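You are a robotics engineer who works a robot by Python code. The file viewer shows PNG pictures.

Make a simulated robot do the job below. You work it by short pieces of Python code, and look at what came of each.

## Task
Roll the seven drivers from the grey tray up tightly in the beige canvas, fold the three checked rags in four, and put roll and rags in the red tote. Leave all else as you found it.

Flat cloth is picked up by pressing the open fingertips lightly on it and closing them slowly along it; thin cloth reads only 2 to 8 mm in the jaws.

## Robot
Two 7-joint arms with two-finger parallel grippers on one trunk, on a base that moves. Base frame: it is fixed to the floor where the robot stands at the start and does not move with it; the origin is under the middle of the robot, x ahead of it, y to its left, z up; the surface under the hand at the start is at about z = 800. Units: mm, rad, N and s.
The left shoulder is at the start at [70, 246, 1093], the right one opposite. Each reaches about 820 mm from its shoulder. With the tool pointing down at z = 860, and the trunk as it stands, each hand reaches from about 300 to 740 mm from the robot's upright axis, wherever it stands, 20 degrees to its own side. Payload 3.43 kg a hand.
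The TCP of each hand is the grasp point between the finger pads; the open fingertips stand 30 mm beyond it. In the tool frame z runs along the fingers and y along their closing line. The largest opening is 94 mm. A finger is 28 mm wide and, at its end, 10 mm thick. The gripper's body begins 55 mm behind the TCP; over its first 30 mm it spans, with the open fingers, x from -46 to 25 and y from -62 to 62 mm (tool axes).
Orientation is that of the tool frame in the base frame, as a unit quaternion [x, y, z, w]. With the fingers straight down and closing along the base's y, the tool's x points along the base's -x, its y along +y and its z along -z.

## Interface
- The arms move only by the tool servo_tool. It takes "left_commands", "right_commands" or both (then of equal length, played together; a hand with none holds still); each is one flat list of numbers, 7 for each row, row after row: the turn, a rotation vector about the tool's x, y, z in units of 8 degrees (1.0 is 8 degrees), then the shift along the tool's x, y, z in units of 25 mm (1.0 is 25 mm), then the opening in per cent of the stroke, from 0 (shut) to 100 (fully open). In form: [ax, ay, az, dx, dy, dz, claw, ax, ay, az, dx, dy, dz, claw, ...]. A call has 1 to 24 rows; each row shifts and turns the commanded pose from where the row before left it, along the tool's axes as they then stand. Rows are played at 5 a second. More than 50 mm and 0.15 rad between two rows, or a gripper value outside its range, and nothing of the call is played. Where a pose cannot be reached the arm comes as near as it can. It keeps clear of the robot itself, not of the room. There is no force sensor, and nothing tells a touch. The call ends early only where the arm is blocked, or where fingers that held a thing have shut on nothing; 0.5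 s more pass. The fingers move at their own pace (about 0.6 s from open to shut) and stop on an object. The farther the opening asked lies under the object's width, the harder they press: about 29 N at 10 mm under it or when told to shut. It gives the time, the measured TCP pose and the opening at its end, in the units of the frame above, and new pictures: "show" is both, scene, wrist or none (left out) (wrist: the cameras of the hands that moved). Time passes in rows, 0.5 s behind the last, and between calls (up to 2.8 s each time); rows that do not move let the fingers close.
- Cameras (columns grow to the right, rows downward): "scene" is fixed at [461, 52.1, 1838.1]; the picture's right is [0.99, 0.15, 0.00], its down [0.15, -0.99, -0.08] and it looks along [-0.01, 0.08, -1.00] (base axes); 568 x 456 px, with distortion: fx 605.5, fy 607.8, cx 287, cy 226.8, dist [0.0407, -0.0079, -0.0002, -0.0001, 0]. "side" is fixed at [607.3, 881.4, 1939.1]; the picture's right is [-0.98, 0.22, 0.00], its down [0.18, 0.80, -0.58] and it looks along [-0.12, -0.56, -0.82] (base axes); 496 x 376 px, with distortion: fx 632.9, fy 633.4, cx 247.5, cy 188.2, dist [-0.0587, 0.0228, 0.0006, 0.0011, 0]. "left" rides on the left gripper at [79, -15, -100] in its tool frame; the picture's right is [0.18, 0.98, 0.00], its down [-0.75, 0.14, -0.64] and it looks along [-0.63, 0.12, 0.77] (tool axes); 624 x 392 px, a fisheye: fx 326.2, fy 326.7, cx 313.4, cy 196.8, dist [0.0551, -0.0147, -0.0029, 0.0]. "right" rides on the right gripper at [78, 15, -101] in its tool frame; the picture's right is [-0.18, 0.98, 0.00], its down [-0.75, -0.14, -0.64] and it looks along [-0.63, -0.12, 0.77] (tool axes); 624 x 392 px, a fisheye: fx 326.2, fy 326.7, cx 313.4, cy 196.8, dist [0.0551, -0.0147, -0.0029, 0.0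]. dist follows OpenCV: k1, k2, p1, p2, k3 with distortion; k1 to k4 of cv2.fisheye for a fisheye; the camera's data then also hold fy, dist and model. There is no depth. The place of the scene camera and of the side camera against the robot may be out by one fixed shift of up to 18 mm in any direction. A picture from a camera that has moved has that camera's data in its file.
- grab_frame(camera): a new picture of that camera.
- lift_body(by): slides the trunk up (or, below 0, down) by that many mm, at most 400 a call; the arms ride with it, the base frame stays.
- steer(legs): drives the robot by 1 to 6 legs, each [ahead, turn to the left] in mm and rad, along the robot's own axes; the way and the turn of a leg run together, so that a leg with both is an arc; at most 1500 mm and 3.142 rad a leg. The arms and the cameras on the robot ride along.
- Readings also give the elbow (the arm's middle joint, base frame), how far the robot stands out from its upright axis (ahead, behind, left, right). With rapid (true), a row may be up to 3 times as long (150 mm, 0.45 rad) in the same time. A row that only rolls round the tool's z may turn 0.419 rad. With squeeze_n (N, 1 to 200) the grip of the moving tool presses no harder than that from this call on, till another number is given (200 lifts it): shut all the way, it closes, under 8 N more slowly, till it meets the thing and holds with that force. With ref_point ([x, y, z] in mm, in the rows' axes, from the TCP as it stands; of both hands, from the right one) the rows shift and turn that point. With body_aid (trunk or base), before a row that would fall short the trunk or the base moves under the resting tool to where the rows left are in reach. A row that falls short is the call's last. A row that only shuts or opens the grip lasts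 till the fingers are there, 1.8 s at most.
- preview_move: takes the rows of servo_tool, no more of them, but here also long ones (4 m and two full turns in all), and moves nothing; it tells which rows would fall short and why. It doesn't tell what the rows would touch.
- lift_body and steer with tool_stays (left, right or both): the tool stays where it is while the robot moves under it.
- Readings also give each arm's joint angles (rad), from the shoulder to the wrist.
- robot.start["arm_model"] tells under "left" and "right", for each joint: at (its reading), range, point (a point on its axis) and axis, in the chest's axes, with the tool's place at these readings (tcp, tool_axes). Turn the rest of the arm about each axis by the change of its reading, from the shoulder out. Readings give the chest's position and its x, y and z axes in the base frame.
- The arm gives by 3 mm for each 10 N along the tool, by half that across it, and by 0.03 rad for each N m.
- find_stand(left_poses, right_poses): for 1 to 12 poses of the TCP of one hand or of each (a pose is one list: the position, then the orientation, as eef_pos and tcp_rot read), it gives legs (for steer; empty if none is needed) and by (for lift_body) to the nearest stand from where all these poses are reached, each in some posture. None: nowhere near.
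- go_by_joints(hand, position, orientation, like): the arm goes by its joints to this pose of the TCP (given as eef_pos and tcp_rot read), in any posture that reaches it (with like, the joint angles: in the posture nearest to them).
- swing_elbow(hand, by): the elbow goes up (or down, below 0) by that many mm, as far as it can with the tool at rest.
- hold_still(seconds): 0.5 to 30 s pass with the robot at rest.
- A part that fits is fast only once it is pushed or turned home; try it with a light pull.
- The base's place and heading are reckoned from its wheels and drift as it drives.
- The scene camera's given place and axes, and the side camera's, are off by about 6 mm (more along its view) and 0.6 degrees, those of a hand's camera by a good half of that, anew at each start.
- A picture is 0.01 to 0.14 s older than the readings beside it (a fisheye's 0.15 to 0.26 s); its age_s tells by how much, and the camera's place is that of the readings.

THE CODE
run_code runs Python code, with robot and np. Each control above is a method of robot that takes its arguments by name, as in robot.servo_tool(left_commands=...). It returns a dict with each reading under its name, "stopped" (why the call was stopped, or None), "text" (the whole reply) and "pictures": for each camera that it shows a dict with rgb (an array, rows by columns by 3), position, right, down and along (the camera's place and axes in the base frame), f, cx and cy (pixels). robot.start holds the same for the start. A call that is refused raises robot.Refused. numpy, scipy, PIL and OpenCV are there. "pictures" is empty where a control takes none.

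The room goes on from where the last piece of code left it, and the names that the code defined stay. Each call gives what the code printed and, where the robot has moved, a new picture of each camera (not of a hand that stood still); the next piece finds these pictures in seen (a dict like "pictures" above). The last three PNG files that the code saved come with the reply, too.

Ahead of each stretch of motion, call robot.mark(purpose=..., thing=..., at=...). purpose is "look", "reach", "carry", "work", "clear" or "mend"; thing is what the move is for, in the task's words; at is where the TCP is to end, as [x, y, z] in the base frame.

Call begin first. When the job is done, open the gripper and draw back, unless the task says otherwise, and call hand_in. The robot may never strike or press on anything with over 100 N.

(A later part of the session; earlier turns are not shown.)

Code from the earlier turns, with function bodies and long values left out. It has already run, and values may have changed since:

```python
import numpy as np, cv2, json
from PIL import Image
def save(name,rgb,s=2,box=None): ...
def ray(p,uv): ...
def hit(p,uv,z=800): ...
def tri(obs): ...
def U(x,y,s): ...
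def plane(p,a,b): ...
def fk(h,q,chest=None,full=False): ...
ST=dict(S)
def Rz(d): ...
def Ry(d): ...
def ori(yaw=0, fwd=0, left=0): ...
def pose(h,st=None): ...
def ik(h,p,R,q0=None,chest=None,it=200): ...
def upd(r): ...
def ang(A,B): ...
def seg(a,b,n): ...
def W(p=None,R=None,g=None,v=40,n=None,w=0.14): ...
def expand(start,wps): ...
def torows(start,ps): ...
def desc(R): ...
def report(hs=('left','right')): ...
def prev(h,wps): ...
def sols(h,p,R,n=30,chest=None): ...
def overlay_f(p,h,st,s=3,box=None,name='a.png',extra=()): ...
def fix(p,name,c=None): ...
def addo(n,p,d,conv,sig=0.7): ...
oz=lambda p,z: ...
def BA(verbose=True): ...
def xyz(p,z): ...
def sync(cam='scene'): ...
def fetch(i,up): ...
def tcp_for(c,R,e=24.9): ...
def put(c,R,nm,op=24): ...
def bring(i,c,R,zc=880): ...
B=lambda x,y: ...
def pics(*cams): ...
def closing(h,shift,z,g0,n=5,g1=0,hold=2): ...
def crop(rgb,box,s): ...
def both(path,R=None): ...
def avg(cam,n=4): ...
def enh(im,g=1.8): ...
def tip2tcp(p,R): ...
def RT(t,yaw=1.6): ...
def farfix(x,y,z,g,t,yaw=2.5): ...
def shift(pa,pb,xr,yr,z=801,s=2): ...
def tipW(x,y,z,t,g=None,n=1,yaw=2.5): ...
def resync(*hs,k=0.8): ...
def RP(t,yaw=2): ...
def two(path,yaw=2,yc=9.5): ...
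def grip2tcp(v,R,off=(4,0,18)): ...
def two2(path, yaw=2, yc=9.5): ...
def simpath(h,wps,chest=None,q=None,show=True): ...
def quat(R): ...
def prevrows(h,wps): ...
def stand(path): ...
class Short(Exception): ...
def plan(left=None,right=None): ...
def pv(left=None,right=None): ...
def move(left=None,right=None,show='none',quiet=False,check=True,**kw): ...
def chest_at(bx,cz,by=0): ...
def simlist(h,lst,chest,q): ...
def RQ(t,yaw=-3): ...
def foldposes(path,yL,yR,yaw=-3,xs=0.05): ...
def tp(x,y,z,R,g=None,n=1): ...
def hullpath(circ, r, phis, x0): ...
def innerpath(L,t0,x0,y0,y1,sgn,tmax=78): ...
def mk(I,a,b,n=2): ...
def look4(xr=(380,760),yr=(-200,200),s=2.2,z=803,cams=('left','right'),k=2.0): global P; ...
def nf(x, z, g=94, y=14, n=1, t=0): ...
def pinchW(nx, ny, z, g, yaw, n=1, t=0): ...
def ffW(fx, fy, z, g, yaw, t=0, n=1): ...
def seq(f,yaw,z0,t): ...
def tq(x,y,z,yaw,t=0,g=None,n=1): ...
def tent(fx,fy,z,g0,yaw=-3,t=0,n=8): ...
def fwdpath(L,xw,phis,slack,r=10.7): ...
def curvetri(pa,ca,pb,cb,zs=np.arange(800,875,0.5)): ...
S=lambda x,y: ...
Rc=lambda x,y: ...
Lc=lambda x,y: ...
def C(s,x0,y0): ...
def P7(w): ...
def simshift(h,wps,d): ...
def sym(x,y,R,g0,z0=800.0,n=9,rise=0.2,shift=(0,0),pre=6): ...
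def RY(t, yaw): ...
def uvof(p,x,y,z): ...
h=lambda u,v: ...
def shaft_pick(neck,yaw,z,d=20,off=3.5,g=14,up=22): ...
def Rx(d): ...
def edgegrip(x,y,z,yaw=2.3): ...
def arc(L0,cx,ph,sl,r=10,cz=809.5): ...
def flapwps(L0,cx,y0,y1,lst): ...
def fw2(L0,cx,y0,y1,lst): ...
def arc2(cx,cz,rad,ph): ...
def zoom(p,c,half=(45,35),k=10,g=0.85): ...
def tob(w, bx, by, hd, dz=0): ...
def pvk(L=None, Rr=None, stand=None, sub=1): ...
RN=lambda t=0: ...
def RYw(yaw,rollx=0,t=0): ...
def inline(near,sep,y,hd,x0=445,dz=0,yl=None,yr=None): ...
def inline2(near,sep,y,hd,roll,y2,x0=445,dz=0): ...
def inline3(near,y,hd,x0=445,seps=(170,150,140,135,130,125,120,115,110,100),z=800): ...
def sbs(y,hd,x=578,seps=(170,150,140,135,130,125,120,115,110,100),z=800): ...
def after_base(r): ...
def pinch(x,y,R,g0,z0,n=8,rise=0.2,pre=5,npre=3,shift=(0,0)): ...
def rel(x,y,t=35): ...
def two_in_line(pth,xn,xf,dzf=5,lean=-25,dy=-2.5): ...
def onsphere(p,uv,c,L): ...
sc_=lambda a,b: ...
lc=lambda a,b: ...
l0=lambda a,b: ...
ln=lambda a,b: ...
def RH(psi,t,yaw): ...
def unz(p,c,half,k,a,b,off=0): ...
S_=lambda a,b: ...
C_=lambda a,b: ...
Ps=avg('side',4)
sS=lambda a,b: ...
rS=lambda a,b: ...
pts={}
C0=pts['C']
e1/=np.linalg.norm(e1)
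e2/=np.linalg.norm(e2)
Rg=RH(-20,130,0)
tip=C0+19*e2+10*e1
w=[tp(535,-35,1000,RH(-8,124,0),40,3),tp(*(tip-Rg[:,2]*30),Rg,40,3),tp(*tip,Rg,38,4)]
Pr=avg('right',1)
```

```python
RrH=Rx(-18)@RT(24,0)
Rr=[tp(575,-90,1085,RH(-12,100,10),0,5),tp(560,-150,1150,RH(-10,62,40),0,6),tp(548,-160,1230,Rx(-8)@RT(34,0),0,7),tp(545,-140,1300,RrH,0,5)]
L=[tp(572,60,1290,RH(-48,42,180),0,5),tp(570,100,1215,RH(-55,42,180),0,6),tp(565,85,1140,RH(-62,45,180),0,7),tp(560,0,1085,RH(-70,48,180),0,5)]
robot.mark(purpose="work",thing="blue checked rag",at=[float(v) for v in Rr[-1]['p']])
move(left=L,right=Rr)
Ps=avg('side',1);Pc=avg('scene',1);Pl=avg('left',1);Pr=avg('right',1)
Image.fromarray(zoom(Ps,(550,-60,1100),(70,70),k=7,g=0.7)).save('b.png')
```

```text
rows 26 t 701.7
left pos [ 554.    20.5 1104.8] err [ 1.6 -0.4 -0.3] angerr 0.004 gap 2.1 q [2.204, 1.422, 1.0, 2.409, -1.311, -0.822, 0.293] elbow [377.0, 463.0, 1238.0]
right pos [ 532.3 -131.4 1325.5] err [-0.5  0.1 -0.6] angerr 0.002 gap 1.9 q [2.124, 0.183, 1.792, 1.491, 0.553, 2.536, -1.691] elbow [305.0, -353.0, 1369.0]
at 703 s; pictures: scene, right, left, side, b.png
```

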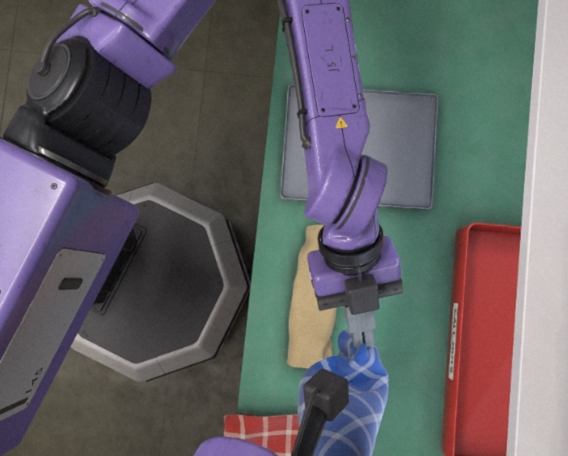

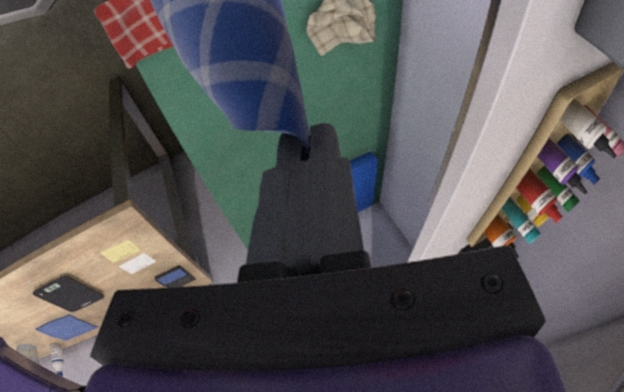

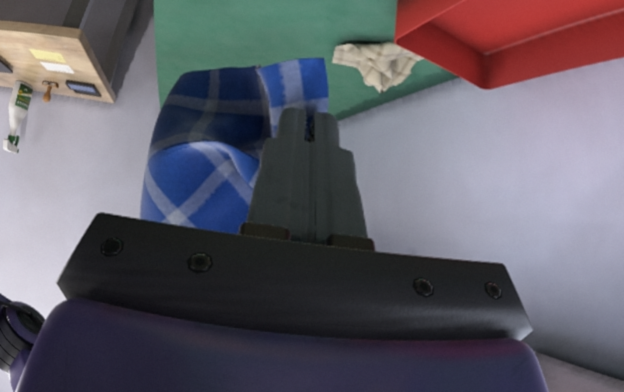

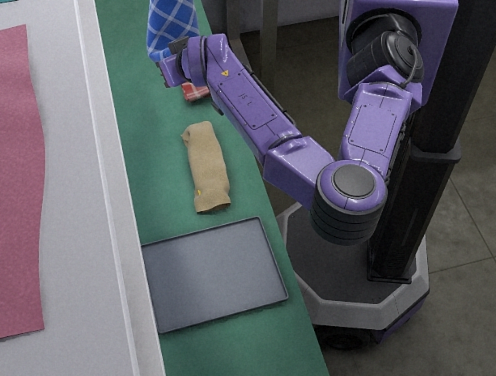

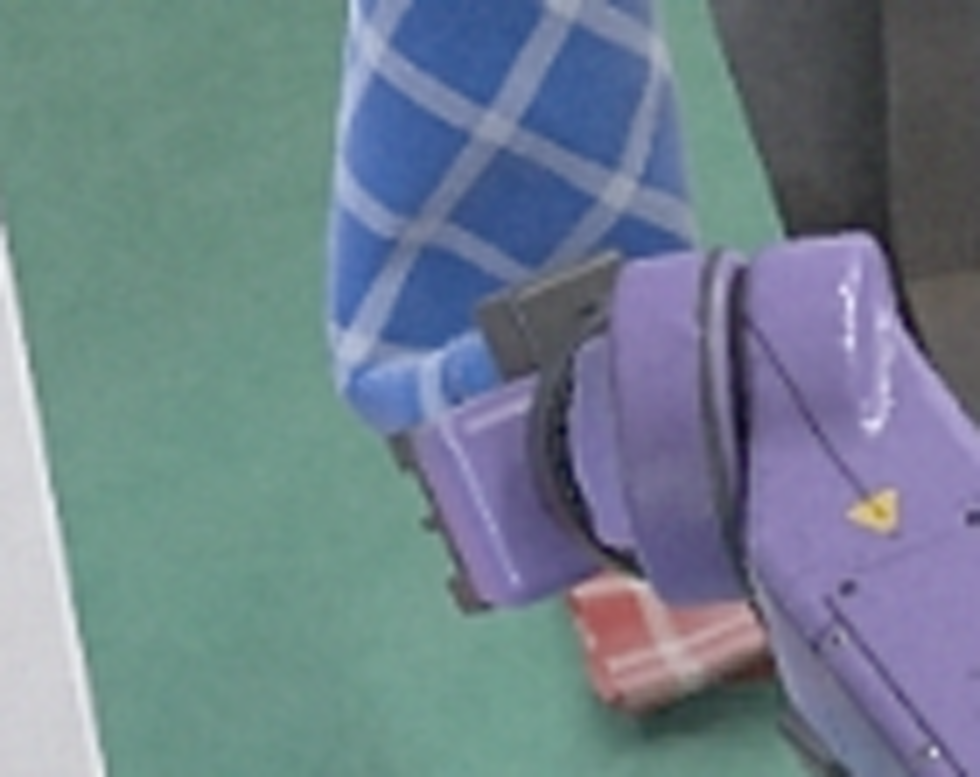

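```python
L=[tp(560,0,1085,RH(-70,48,180),30,1),tp(558,15,1075,RH(-71,54,180),40,2),tp(545,45,1000,RH(-75,84,180),40,5)]
robot.mark(purpose="clear",thing="blue checked rag",at=[float(v) for v in L[-1]['p']])
move(left=L)
resync('left',k=1)
_=avg('side',10)
Ps=avg('side',1);Pc=avg('scene',1);Pl=avg('left',1);Pr=avg('right',1)
Image.fromarray(zoom(Ps,(550,-120,1050),(70,70),k=7,g=0.7)).save('b.png')
save('l.png',np.clip((Pl['rgb']/255.)**0.75*255,0,255).astype(np.uint8),2)
```

```text
rows 8 t 705.7
left pos [ 539.1   73.1 1002.6] err [ 1.8 -0.7 -0.5] angerr 0.004 gap 40.2 q [2.445, 2.086, 0.208, 2.255, -0.468, -0.579, -1.527] elbow [245.0, 476.0, 1088.0]
at 710 s; pictures: scene, left, side, b.png, l.png
```

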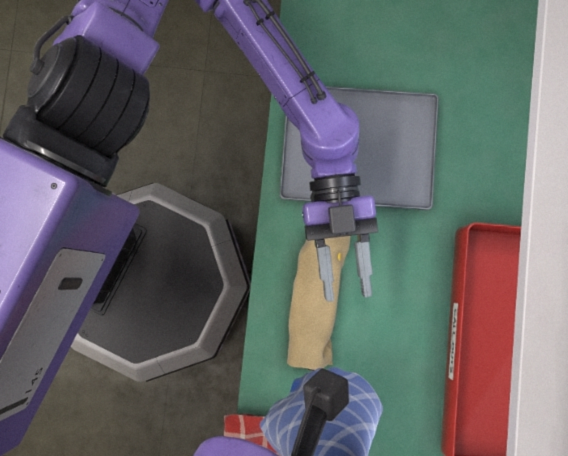

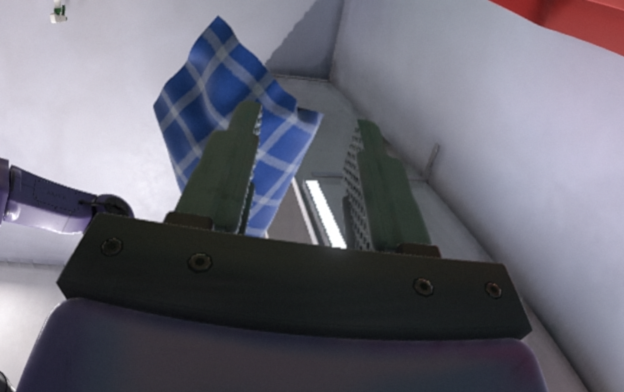

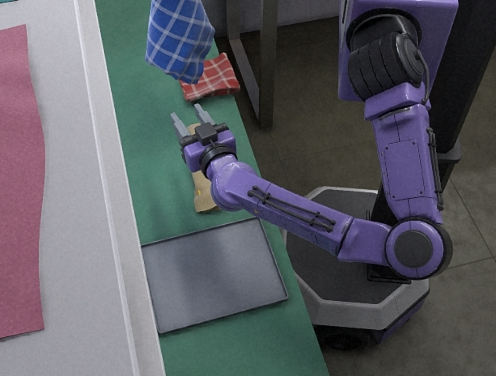

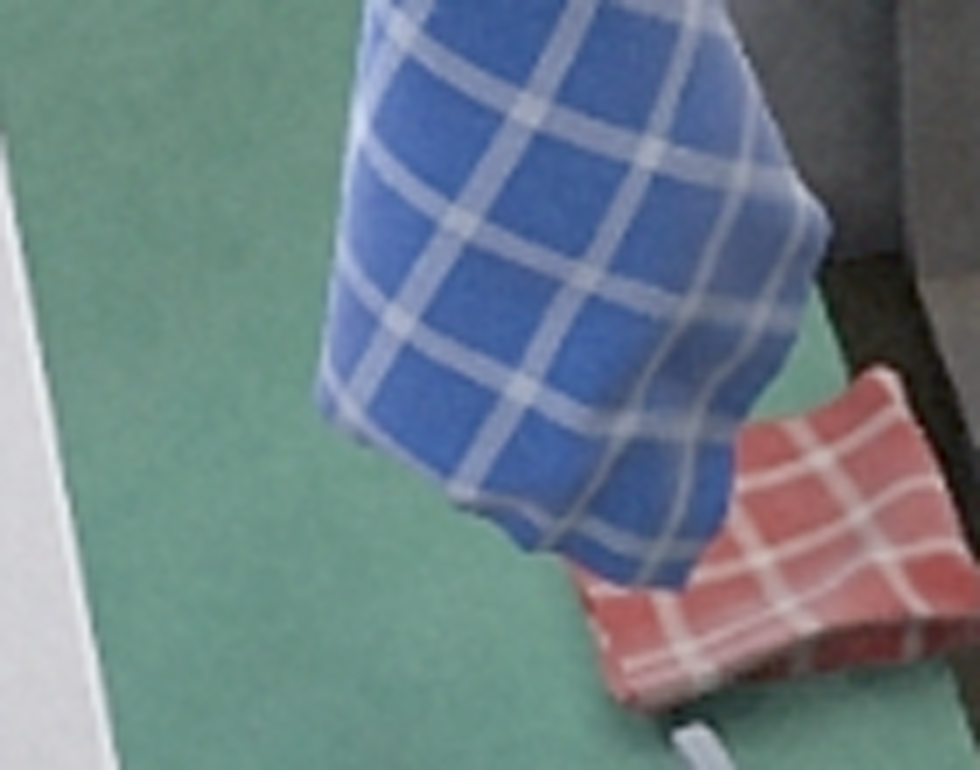

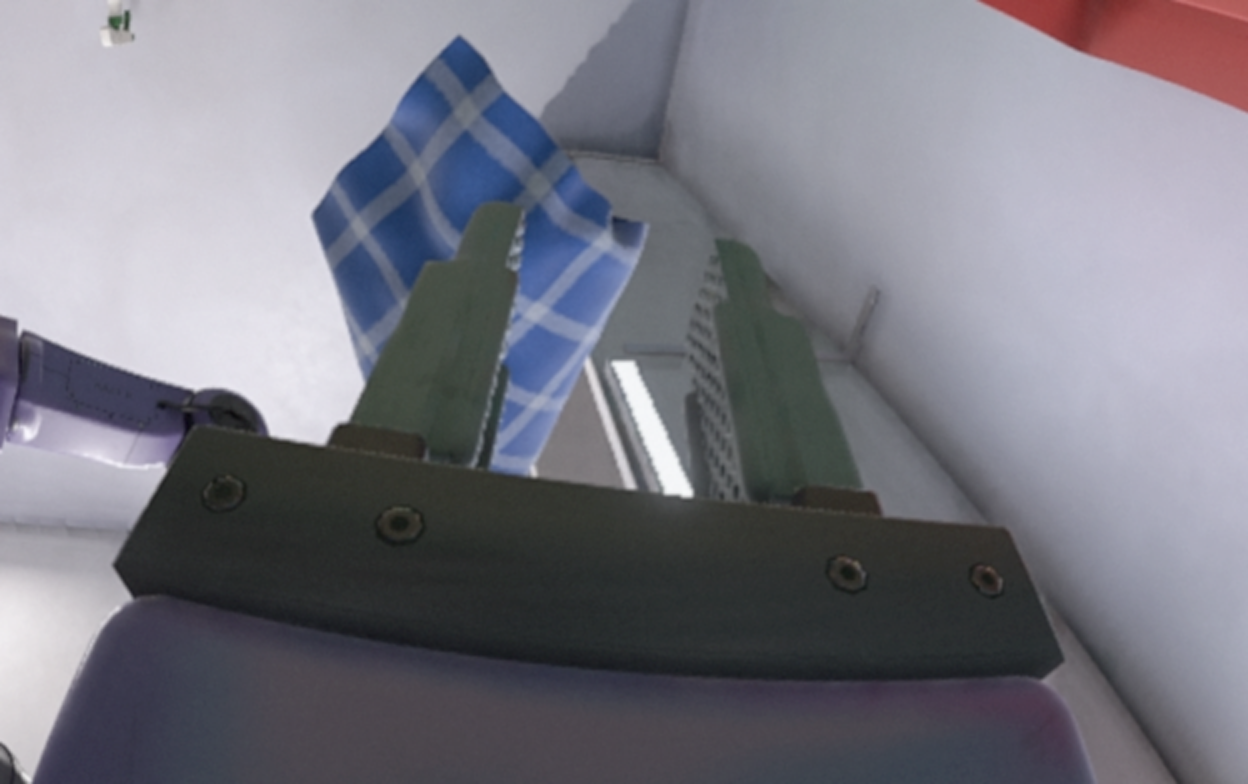

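```python
Ps1=Ps;Pl1=Pl
sA=unz(Ps,(550,-120,1050),(70,70),7,685,588)
print('A',tri([(Ps,(sA[0],sA[1]+3.5)),(Pl,h(460,37))]))
sA=unz(Ps,(550,-120,1050),(70,70),7,830,230);print('near lobe',tri([(Ps,(sA[0],sA[1]+3.5)),(Pl,h(313,215))]))
Rr=[tp(540,-120,1300,RY(20,10),0,10),tp(535,-100,1300,RY(15,-60),0,9)]
simpath('right',Rr);t=pv(None,Rr);print(t)
if 'every row' in t:
    robot.mark(purpose="work",thing="blue checked rag",at=[float(v) for v in Rr[-1]['p']])
    move(right=Rr)
    _=avg('side',12)
    Ps=avg('side',1);Pc=avg('scene',1);Pl=avg('left',1);Pr=avg('right',1)
    Image.fromarray(zoom(Ps,(540,-100,1050),(70,70),k=7,g=0.7)).save('b.png')
    save('l.png',np.clip((Pl['rgb']/255.)**0.75*255,0,255).astype(np.uint8),2)
```

```text
A (array([511.42835744, -65.54398511, 959.49564515]), [2.2, 2.2])
near lobe (array([ 452.84652841, -117.46926793, 1046.33512189]), [2.2, 2.2])
right [ 530. -120. 1328.] err 0.1 0.001 [ 1.84  0.14  2.16  1.47  0.24  2.78 -0.4 ] elbow [ 339. -355. 1303.] wrist [ 465. -120. 1507.]
right [ 527. -100. 1329.] err 0.0 0.000 [1.88 0.07 2.13 1.37 0.23 2.86 0.76] elbow [ 342. -334. 1314.] wrist [ 478. -100. 1512.]
every row is in reach
rows 20 t 715.2
right pos [ 527.2 -100.  1328.9] err [-0.   0.  -0.1] angerr 0.002 gap 1.9 q [2.002, 0.133, 1.969, 1.363, 0.691, 2.527, 1.04] elbow [324.0, -345.0, 1343.0]
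at 719 s; pictures: scene, right, side, b.png, l.png
```

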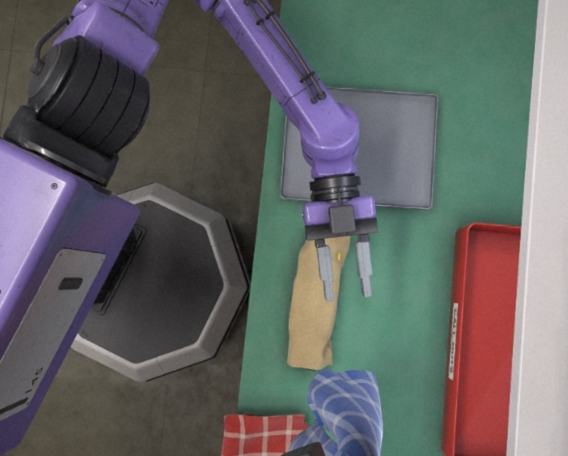

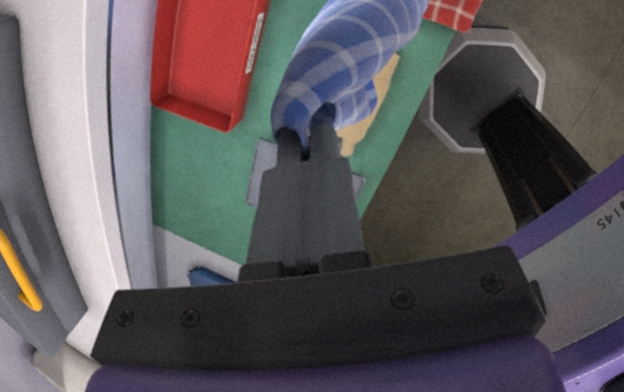

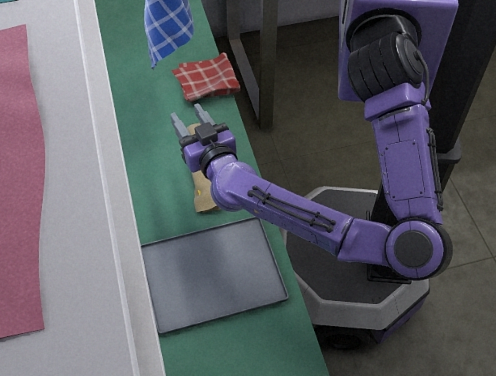

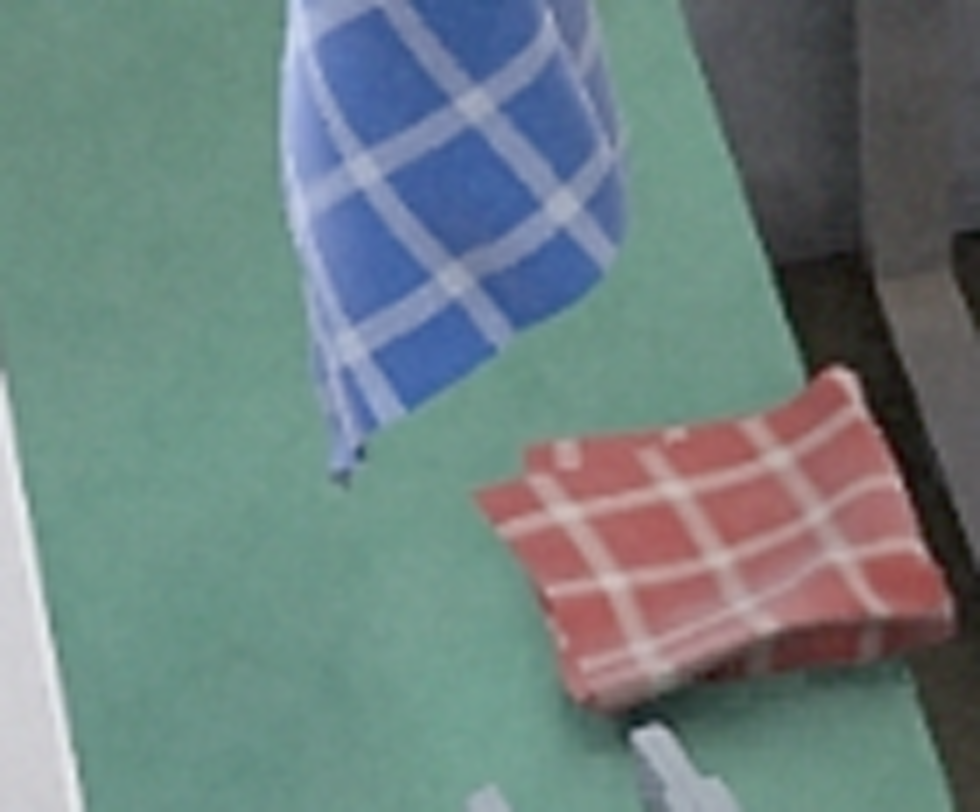

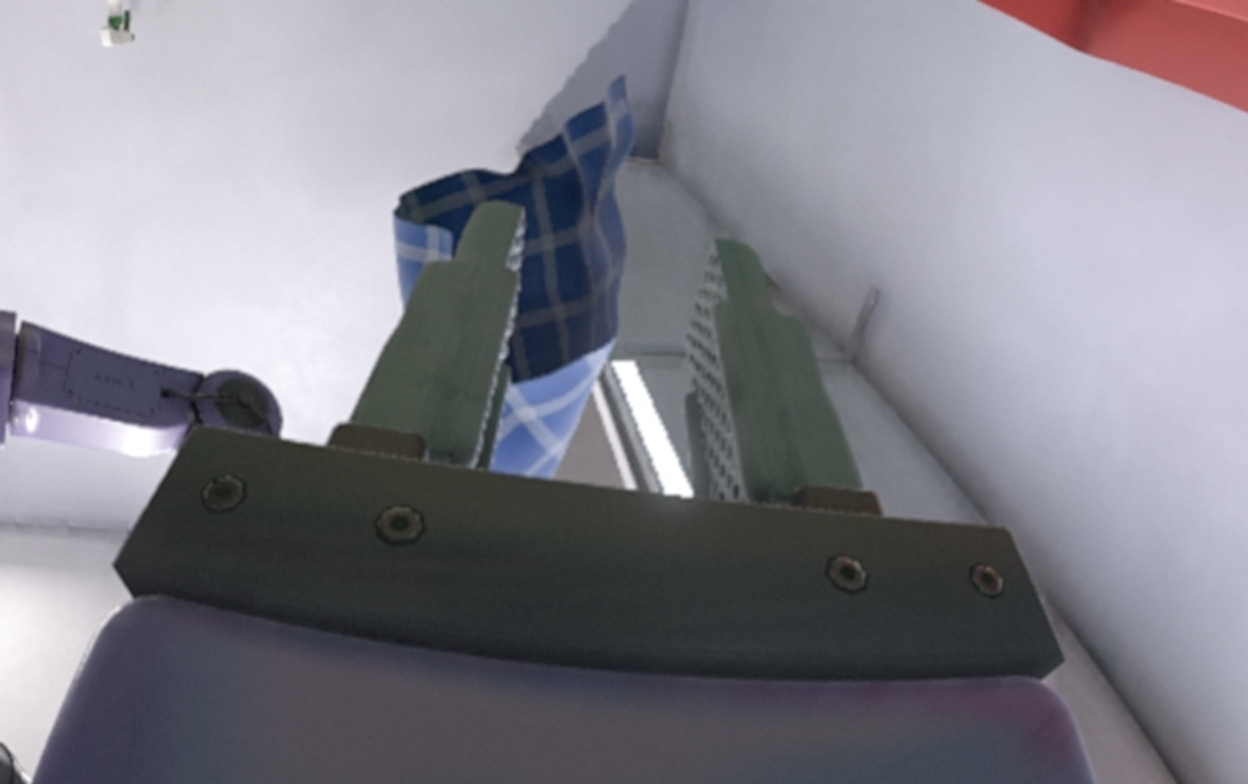

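```python
Pc=avg('scene',3);Pr=avg('right',3);Pl=avg('left',3);Ps=avg('side',3)
g=lambda im,k,gm=0.8:cv2.resize(np.clip((im/255.)**gm*255,0,255).astype(np.uint8),None,fx=k,fy=k,interpolation=cv2.INTER_CUBIC)
Image.fromarray(np.hstack([g(Pc['rgb'][356:456,280:390],9,1.2),g(Pr['rgb'][0:150,265:430],6,1.1)])).save('b.png')
Image.fromarray(g(Pl['rgb'][30:240,180:330],5,0.6)).save('c.png')
```

```text
at 719 s; pictures: b.png, c.png
```

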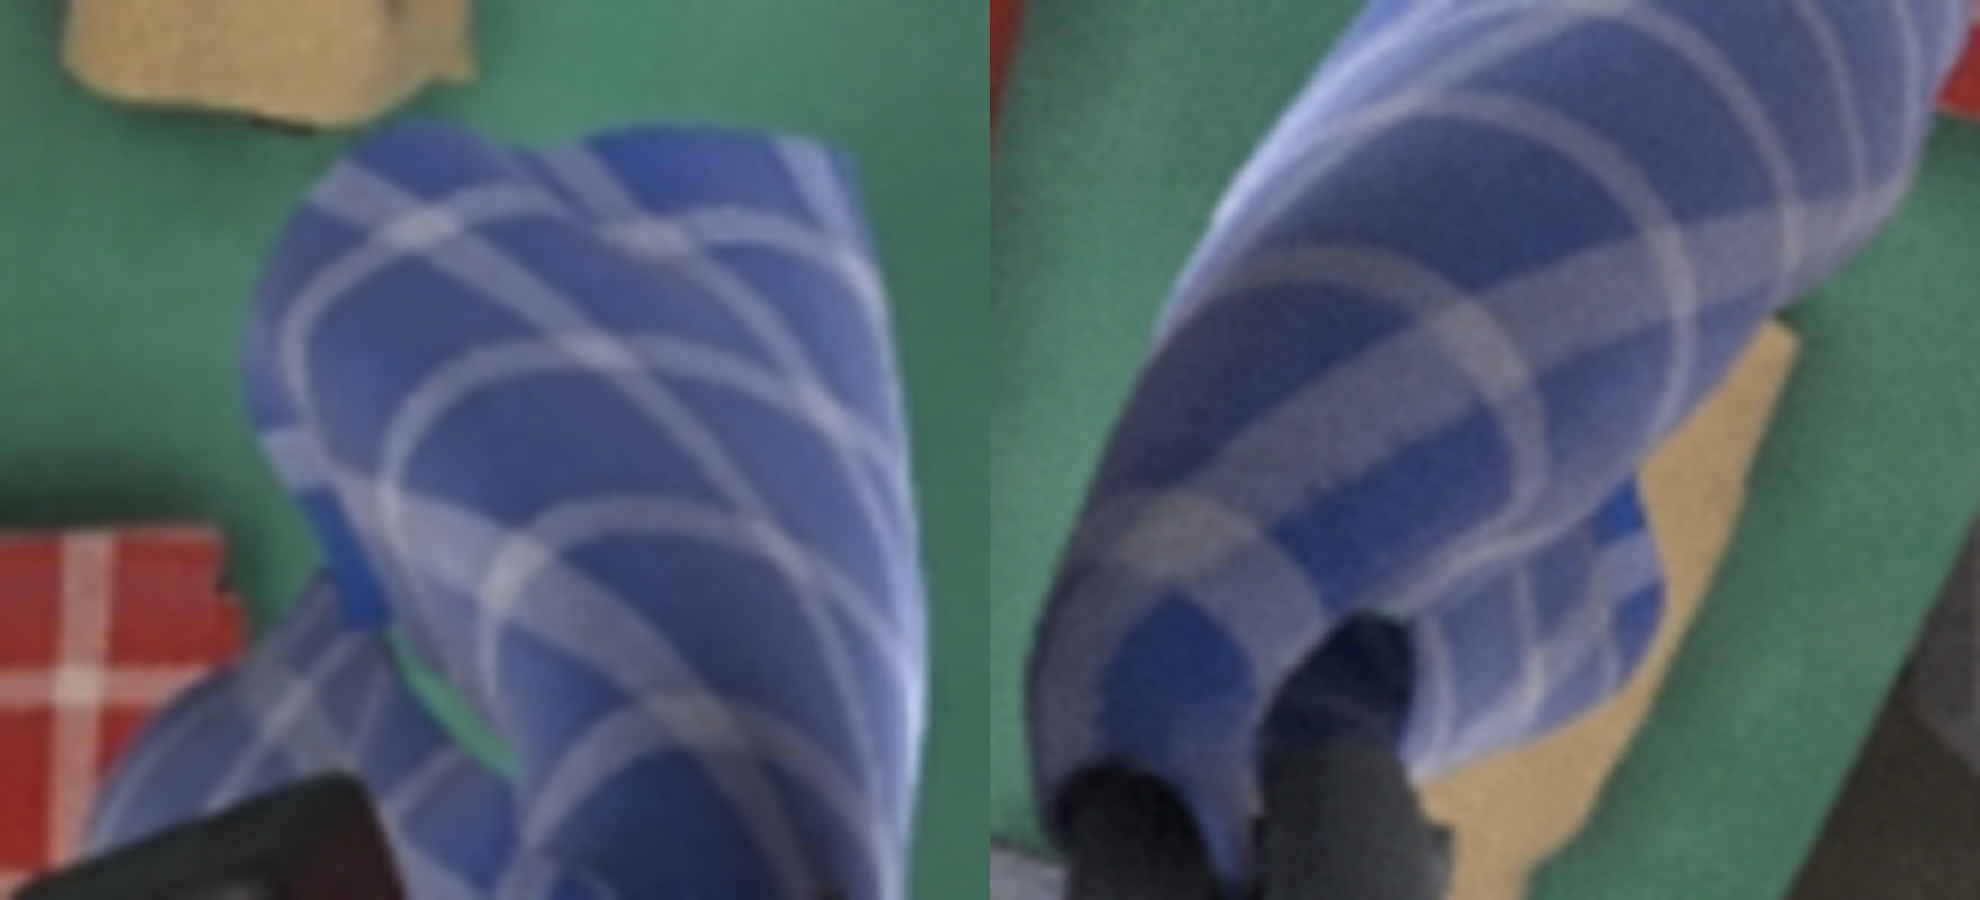

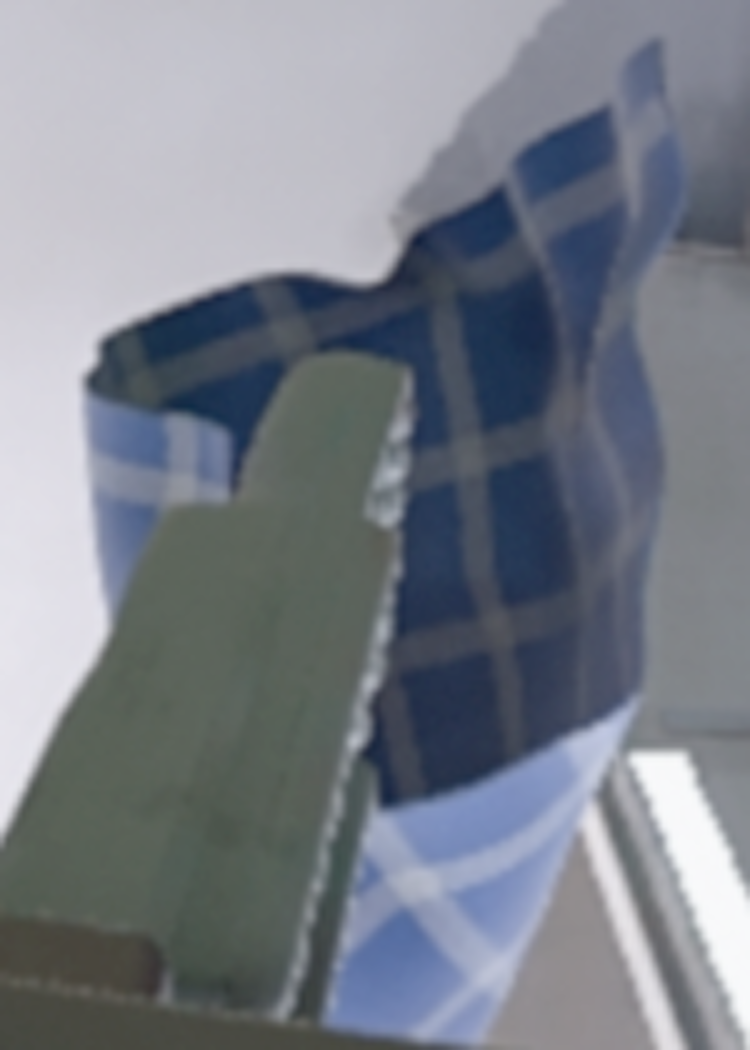

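```python
cS=lambda a,b:(280+(a+0.5)/9-0.5,356+(b+0.5)/9-0.5)
rS=lambda a,b:(265+(a-990+0.5)/6-0.5,(b+0.5)/6-0.5)
lS=lambda a,b:(180+(a+0.5)/5-0.5,30+(b+0.5)/5-0.5)
tr=pose('right')[0]+30*pose('right')[1][:,2];print(tr)
print('B2',tri([(Pl,lS(228,430)),(Pc,cS(330,572))]))
print('B2 cross',tri([(Pl,lS(180,487)),(Pc,cS(285,712))]))
print('lobe1 cross',tri([(Pl,lS(420,885)),(Pc,cS(420,228))]),tri([(Pl,lS(420,885)),(Pc,cS(650,238))]))
print('B1 line on edge',tri([(Pr,rS(1655,565)),(Pc,cS(280,460))]))
print('B1',tri([(Pr,rS(1640,468)),(Pc,cS(345,625))]))
for L_ in (230,245,260): print(L_,np.round(onsphere(Pc,cS(345,625),tr,L_)),np.round(onsphere(Pl,lS(228,430),tr,L_)))
for z in (1040,1060,1080,1100): print(z,np.round(hit(Pc,cS(345,625),z)),np.round(hit(Pl,lS(228,430),z)))
```

```text
[ 534.90548428  -99.97629229 1299.9064671 ]
B2 (array([ 520.54213197, -112.14759788, 1051.05432923]), [1.1, 1.1])
B2 cross (array([ 514.10388591, -127.31346284, 1069.3659264 ]), [2.6, 2.6])
lobe1 cross (array([ 537.63964002,  -51.61778096, 1107.28223377]), [15.1, 15.1]) (array([ 552.71521111,  -51.63454863, 1110.67454769]), [0.4, 0.4])
B1 line on edge (array([ 509.33767967,  -83.51635901, 1122.80497206]), [1.5, 1.5])
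B1 (array([ 518.77573511,  -99.84684338, 1134.75221546]), [0.9, 0.9])
230 [ 523. -114. 1071.] [ 524. -186. 1079.]
245 [ 524. -118. 1056.] [ 527. -244. 1102.]
260 [ 525. -121. 1041.] [ 530. -286. 1118.]
1040 [ 526. -121. 1040.] [ 518.  -84. 1040.]
1060 [ 524. -117. 1060.] [ 521. -136. 1060.]
1080 [ 522. -112. 1080.] [ 524. -187. 1080.]
1100 [ 521. -108. 1100.] [ 527. -239. 1100.]
at 719 s; pictures: none, as the robot has not moved
```

```python
L=[tp(486,-38,1035,RH(-58,112,180),46,6)]
simpath('left',L);t=pv(L);print(t)
if 'every row' in t:
    robot.mark(purpose="reach",thing="blue checked rag",at=[float(v) for v in L[-1]['p']])
    Pl0=Pl
    move(left=L);resync('left',k=1)
    Pl=avg('left',3);Ps=avg('side',2);Pc=avg('scene',2)
    save('l.png',np.clip((Pl['rgb']/255.)**0.65*255,0,255).astype(np.uint8),2.5)
```

```text
left [ 471.  -14. 1024.] err 0.1 0.001 [ 2.54  2.57 -0.31  2.32  0.13 -0.49 -2.74] elbow [165. 392. 990.] wrist [378. 135. 953.]
every row is in reach
rows 6 t 721.0
left pos [ 471.9  -13.9 1023.8] err [0.6 0.5 0. ] angerr 0.004 gap 46.1 q [2.543, 2.56, -0.312, 2.316, 0.147, -0.489, -2.754] elbow [166.0, 393.0, 991.0]
at 721 s; pictures: scene, left, side, l.png
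```

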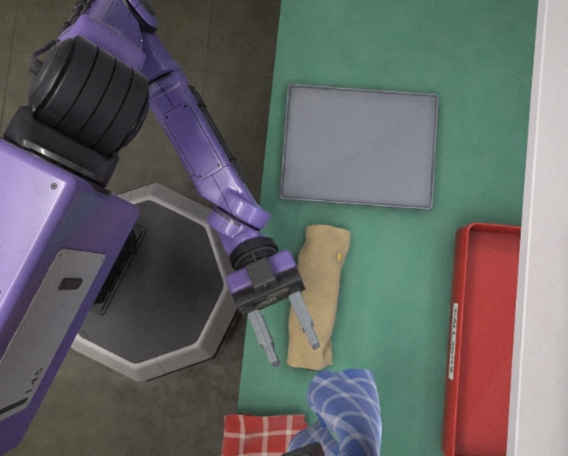

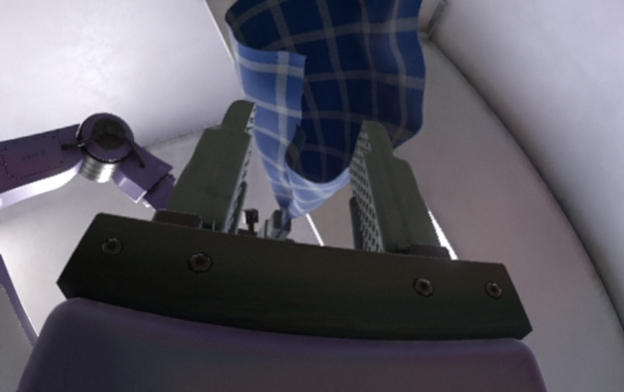

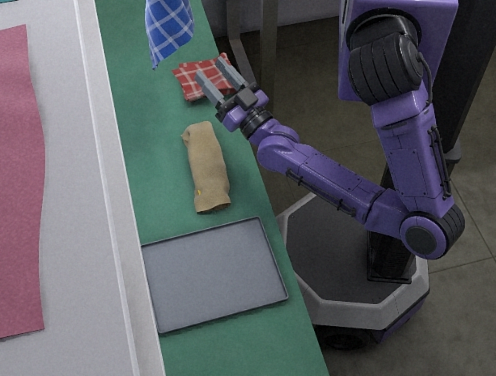

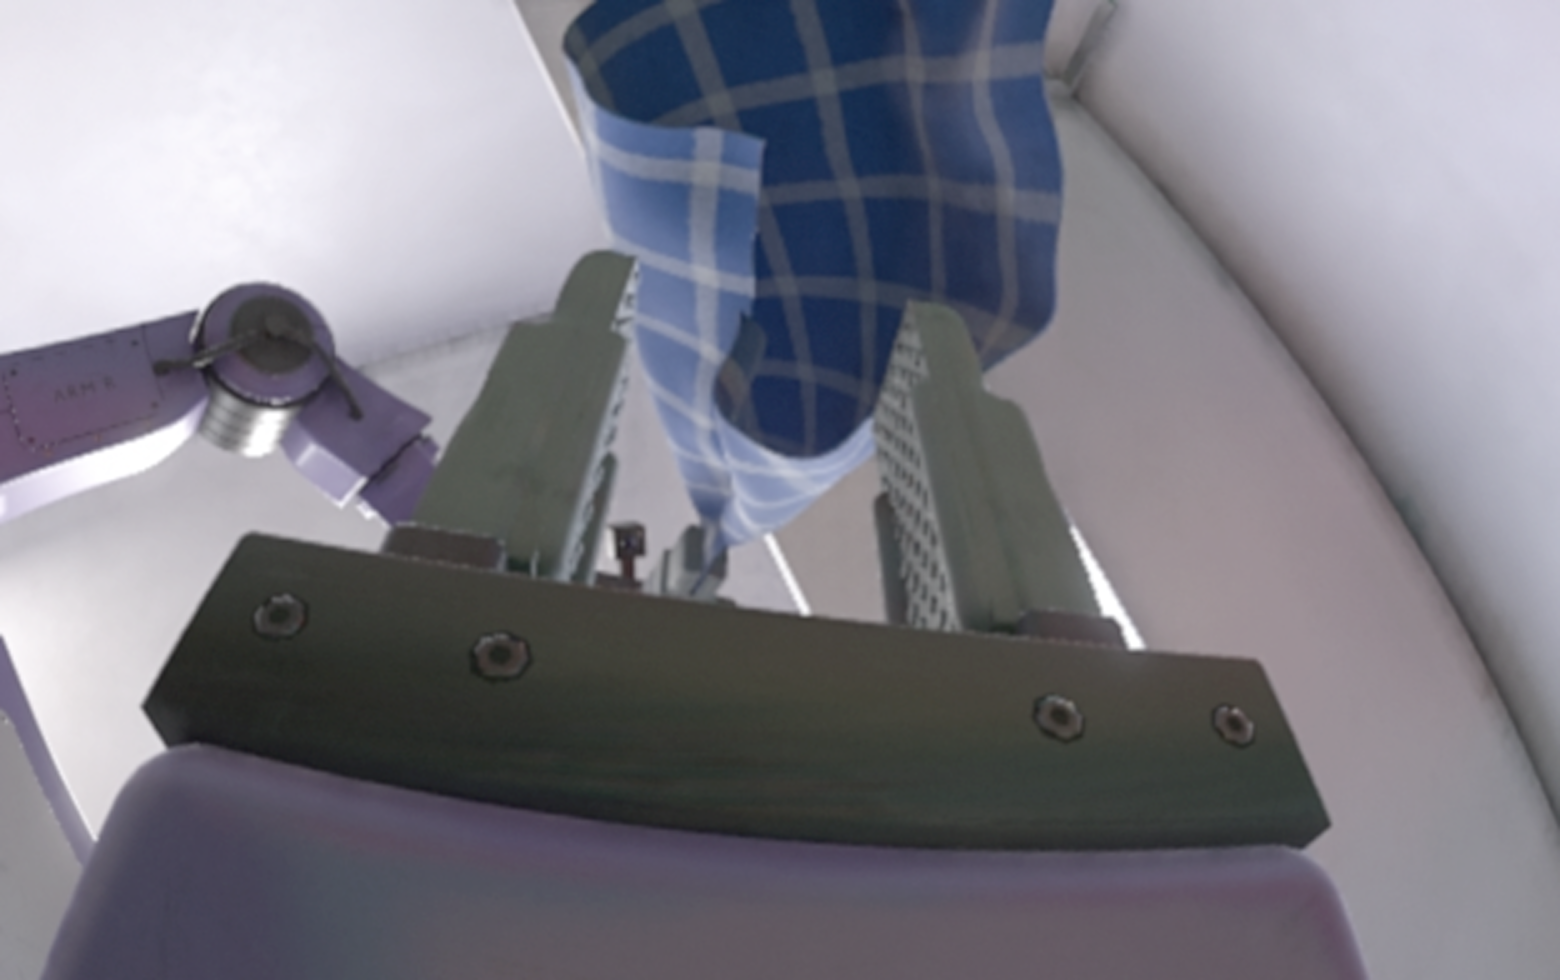

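```python
Image.fromarray(g(Pl['rgb'][100:210,265:365],9,0.55)).save('c.png')
l25=lambda a,b:((a+0.5)/2.5-0.5,(b+0.5)/2.5-0.5)
print('B2',tri([(Pl,l25(766,140)),(Pl0,lS(228,430))]),tri([(Pl,l25(766,140)),(Pc,cS(330,572))]))
print('B1',tri([(Pl,l25(745,314)),(Pc,cS(345,625))]))
print('B1 line1',tri([(Pl,l25(722,368)),(Pc,cS(280,460))]))
print('B1 line2',tri([(Pl,l25(775,452)),(Pc,cS(330,180))]))
```

```text
B2 (array([ 519.85950186, -101.0575854 , 1045.24245268]), [1.7, 1.7]) (array([ 523.87580013, -110.62524663, 1051.15442589]), [2.7, 2.7])
B1 (array([ 522.54067932, -102.83968918, 1113.84195843]), [3.5, 3.5])
B1 line1 (array([ 509.16455482,  -85.13430919, 1114.22741251]), [0.8, 0.8])
B1 line2 (array([ 510.04766283,  -50.66020035, 1110.36959898]), [0.3, 0.3])
at 721 s; pictures: c.png
```

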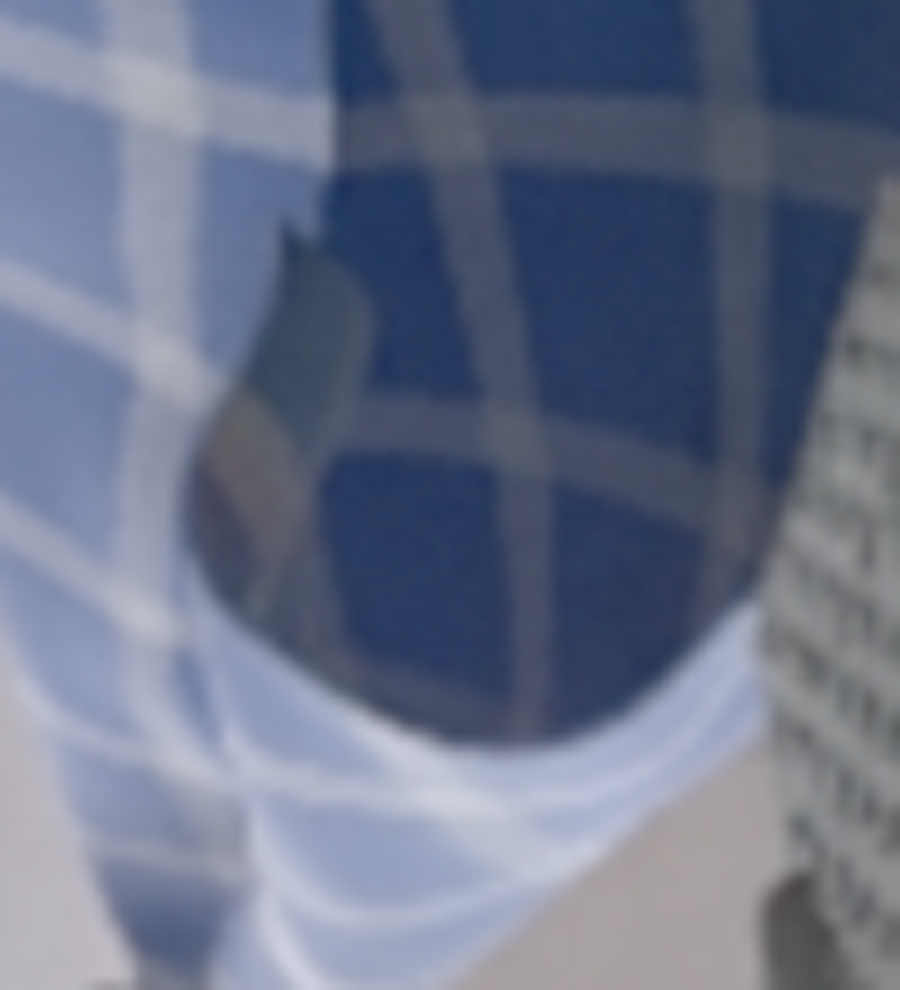

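```python
for psi,t_ in ((-80,150),(-80,138),(-70,145),(-90,140)):
    R=RH(psi,t_,180);tipB=np.array([509,-82,1131.])
    w=[tp(*(tipB-R[:,2]*60),R,30,6),tp(*tipB,R,30,4)]
    print(psi,t_,pv(w)[:260]);simpath('left',w)
```

```text
-80 150 left hand would fall short: row 5, 6, 7, 8, 9, 10 (row 5: joint 1, 2 at its end (1 is at the shoulder); short by 8.0 mm and 0.122 rad; another posture of the arm reaches the last pose; with body_aid the robot looks for a place from which the rows are in reach)
left [ 501.  -38. 1053.] err 60.6 0.162 [ 2.97  2.57 -0.59  1.81  0.51 -1.39 -2.25] elbow [256. 356. 959.] wrist [449. 102. 855.]
left [ 506.  -67. 1105.] err 86.4 0.228 [ 2.97  2.57 -0.59  1.93  0.43 -1.17 -2.31] elbow [256. 356. 959.] wrist [443.  86. 889.]
-80 138 left hand would fall short: row 7, 8, 9, 10 (row 7: joint 1, 2 at its end (1 is at the shoulder); short by 12.0 mm and 0.0 rad; another posture of the arm reaches the last pose; with body_aid the robot looks for a place from which the rows are in reach)
left [ 499.  -23. 1064.] err 3.1 0.008 [ 2.97  2.57 -0.46  1.98  0.33 -1.13 -2.22] elbow [259. 358. 960.] wrist [475. 104. 921.]
left [ 506.  -62. 1109.] err 49.4 0.127 [ 2.97  2.57 -0.5   2.05  0.24 -0.92 -2.26] elbow [258. 358. 960.] wrist [458.  89. 938.]
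-70 145 left hand would fall short: row 6, 7, 8, 9, 10 (row 6: joint 1, 2 at its end (1 is at the shoulder); short by 7.0 mm and 0.105 rad; another posture of the arm reaches the last pose; with body_aid the robot looks for a place from which the rows are in reach)
left [ 491.  -33. 1057.] err 23.8 0.064 [ 2.97  2.57 -0.6   1.93  0.54 -1.23 -2.54] elbow [256. 356. 959.] wrist [441.  85. 888.]
left [ 503.  -66. 1106.] err 61.8 0.162 [ 2.97  2.57 -0.6   2.01  0.47 -1.01 -2.6 ] elbow [256. 356. 959.] wrist [435.  76. 914.]
-90 140 left hand would fall short: row 6, 7, 8, 9, 10 (row 6: joint 1, 2 at its end (1 is at the shoulder); short by 9.0 mm and 0.122 rad; another posture of the arm reaches the last pose; with body_aid the robot looks for a place from which the rows are in reach)
left [ 509.  -24. 1062.] err 37.7 0.099 [ 2.97  2.57 -0.45  1.88  0.28 -1.28 -1.93] elbow [259. 359. 960.] wrist [486. 120. 893.]
left [ 509.  -63. 1108.] err 72.0 0.185 [ 2.97  2.57 -0.49  1.98  0.18 -1.07 -1.98] elbow [258. 358. 960.] wrist [469. 100. 918.]
at 721 s; pictures: scene, side
```

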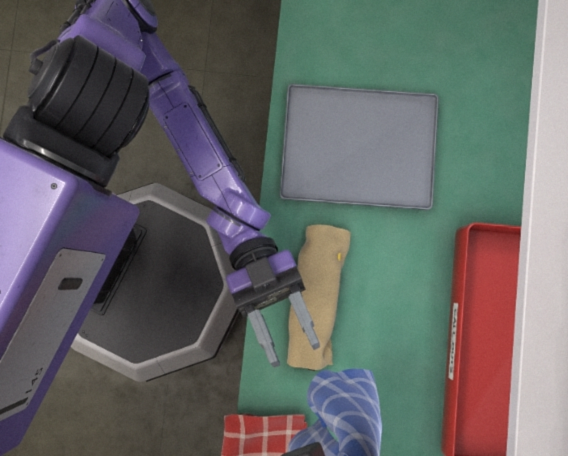

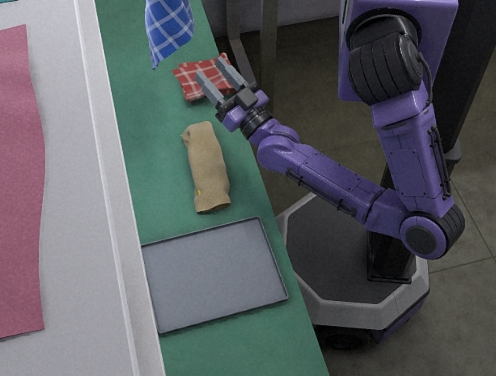

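```python
R=RH(-80,142,180);tipB=np.array([509,-82,1131.])
q,e1_,e2_=ik('left',tip2tcp(tipB,R),R,np.array([1.5,1.0,1.0,2.1,-1.5,-1.8,-1.0]));print(np.round(q,2),e1_,np.round(fk('left',q,None,True)[2][3]))
robot.mark(purpose="reach",thing="blue checked rag",at=[float(v) for v in tip2tcp(tipB,R)])
r=robot.swing_elbow(hand='left',by=170);upd(r);print(r['stopped']);report(['left'])
for psi,t_ in ((-80,150),(-80,138)):
    R=RH(psi,t_,180)
    w=[tp(*(tipB-R[:,2]*60),R,30,6),tp(*tipB,R,30,4)]
    print(psi,t_,pv(w)[:260]);simpath('left',w)
```

```text
[ 0.74  0.88  1.7   1.98  1.31 -1.38 -2.82] 0.054195806766506524 [ 428.  366. 1061.]
None
left pos [ 471.9  -13.9 1023.9] err [0.  0.  0.1] angerr 0.002 gap 46.1 q [2.573, 2.489, -0.351, 2.316, 0.333, -0.499, -2.909] elbow [183.0, 405.0, 997.0]
-80 150 left hand would fall short: row 5, 6, 7, 8, 9, 10 (row 5: joint 1, 2 at its end (1 is at the shoulder); short by 8.0 mm and 0.122 rad; another posture of the arm reaches the last pose; with body_aid the robot looks for a place from which the rows are in reach)
left [ 501.  -38. 1053.] err 60.5 0.162 [ 2.97  2.57 -0.59  1.81  0.52 -1.39 -2.25] elbow [256. 356. 959.] wrist [449. 102. 855.]
left [ 506.  -67. 1105.] err 86.3 0.228 [ 2.97  2.57 -0.59  1.93  0.43 -1.17 -2.31] elbow [256. 356. 959.] wrist [443.  86. 889.]
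-80 138 left hand would fall short: row 7, 8, 9, 10 (row 7: joint 1, 2 at its end (1 is at the shoulder); short by 12.0 mm and 0.0 rad; another posture of the arm reaches the last pose; with body_aid the robot looks for a place from which the rows are in reach)
left [ 499.  -23. 1064.] err 3.0 0.008 [ 2.97  2.57 -0.46  1.98  0.33 -1.13 -2.22] elbow [259. 358. 961.] wrist [475. 104. 921.]
left [ 506.  -62. 1109.] err 49.3 0.126 [ 2.97  2.57 -0.5   2.05  0.24 -0.92 -2.26] elbow [258. 358. 960.] wrist [458.  89. 938.]
at 722 s; pictures: scene, side
```

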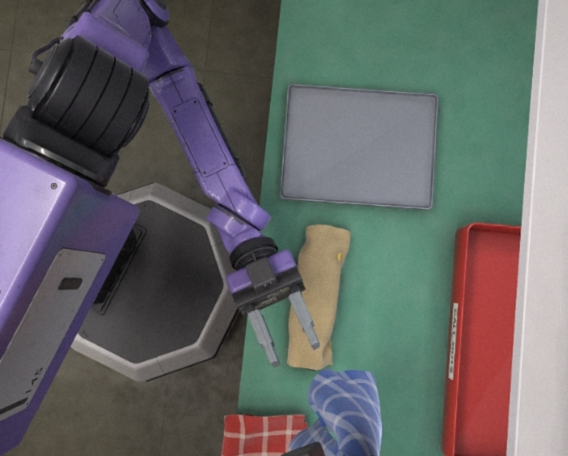

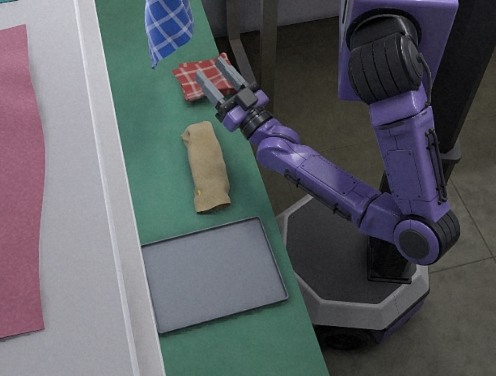

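```python
for psi,t_,tb in ((-65,138,(462,-13,1103)),(-75,138,(465,0,1100)),(-70,142,(455,0,1100)),(-75,142,(455,10,1090)),(-80,140,(460,10,1090))):
    R=RH(psi,t_,180);tb=np.array(tb,float)
    w=[tp(*(tb-R[:,2]*60),R,30,6),tp(*tb,R,30,4),tp(*(tb+R[:,2]*15),R,30,1)]
    print(psi,t_,tb,pv(w)[:160]);simpath('left',w[:2])
```

```text
-65 138 [ 462.  -13. 1103.] every row is in reach
left [ 437.   42. 1036.] err 0.0 0.000 [ 2.59  2.44 -0.39  2.13  0.55 -1.28 -2.59] elbow [ 193.  412. 1002.] wrist [383. 157. 895.]
left [ 454.    5. 1081.] err 0.0 0.000 [ 2.72  2.48 -0.44  2.22  0.51 -1.05 -2.69] elbow [213. 395. 985.] wrist [400. 120. 940.]
-75 138 [ 465.    0. 1100.] every row is in reach
left [ 449.   58. 1033.] err 0.0 0.000 [ 2.66  2.34 -0.37  2.07  0.59 -1.39 -2.37] elbow [ 222.  427. 1013.] wrist [417. 181. 892.]
left [ 460.   19. 1078.] err 0.0 0.000 [ 2.77  2.38 -0.42  2.17  0.53 -1.15 -2.45] elbow [237. 412. 999.] wrist [427. 142. 937.]
-70 142 [ 455.    0. 1100.] every row is in reach
left [ 436.   52. 1029.] err 0.0 0.000 [ 2.64  2.43 -0.41  2.06  0.59 -1.44 -2.45] elbow [205. 411. 999.] wrist [396. 162. 879.]
left [ 449.   17. 1076.] err 0.0 0.000 [ 2.74  2.46 -0.44  2.17  0.54 -1.2  -2.55] elbow [220. 399. 987.] wrist [409. 127. 927.]
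-75 142 [ 455.   10. 1090.] every row is in reach
left [ 441.   64. 1019.] err 0.0 0.000 [ 2.67  2.39 -0.41  2.    0.62 -1.52 -2.32] elbow [ 217.  416. 1003.] wrist [410. 177. 869.]
left [ 450.   28. 1066.] err 0.0 0.000 [ 2.75  2.41 -0.44  2.12  0.55 -1.29 -2.42] elbow [230. 406. 994.] wrist [420. 141. 917.]
-80 140 [ 460.   10. 1090.] every row is in reach
left [ 450.   67. 1021.] err 0.0 0.000 [ 2.71  2.33 -0.41  1.99  0.62 -1.52 -2.23] elbow [ 233.  424. 1011.] wrist [429. 187. 876.]
left [ 457.   29. 1067.] err 0.0 0.000 [ 2.79  2.36 -0.43  2.11  0.55 -1.29 -2.32] elbow [ 244.  414. 1001.] wrist [435. 149. 921.]
at 722 s; pictures: scene, side
```

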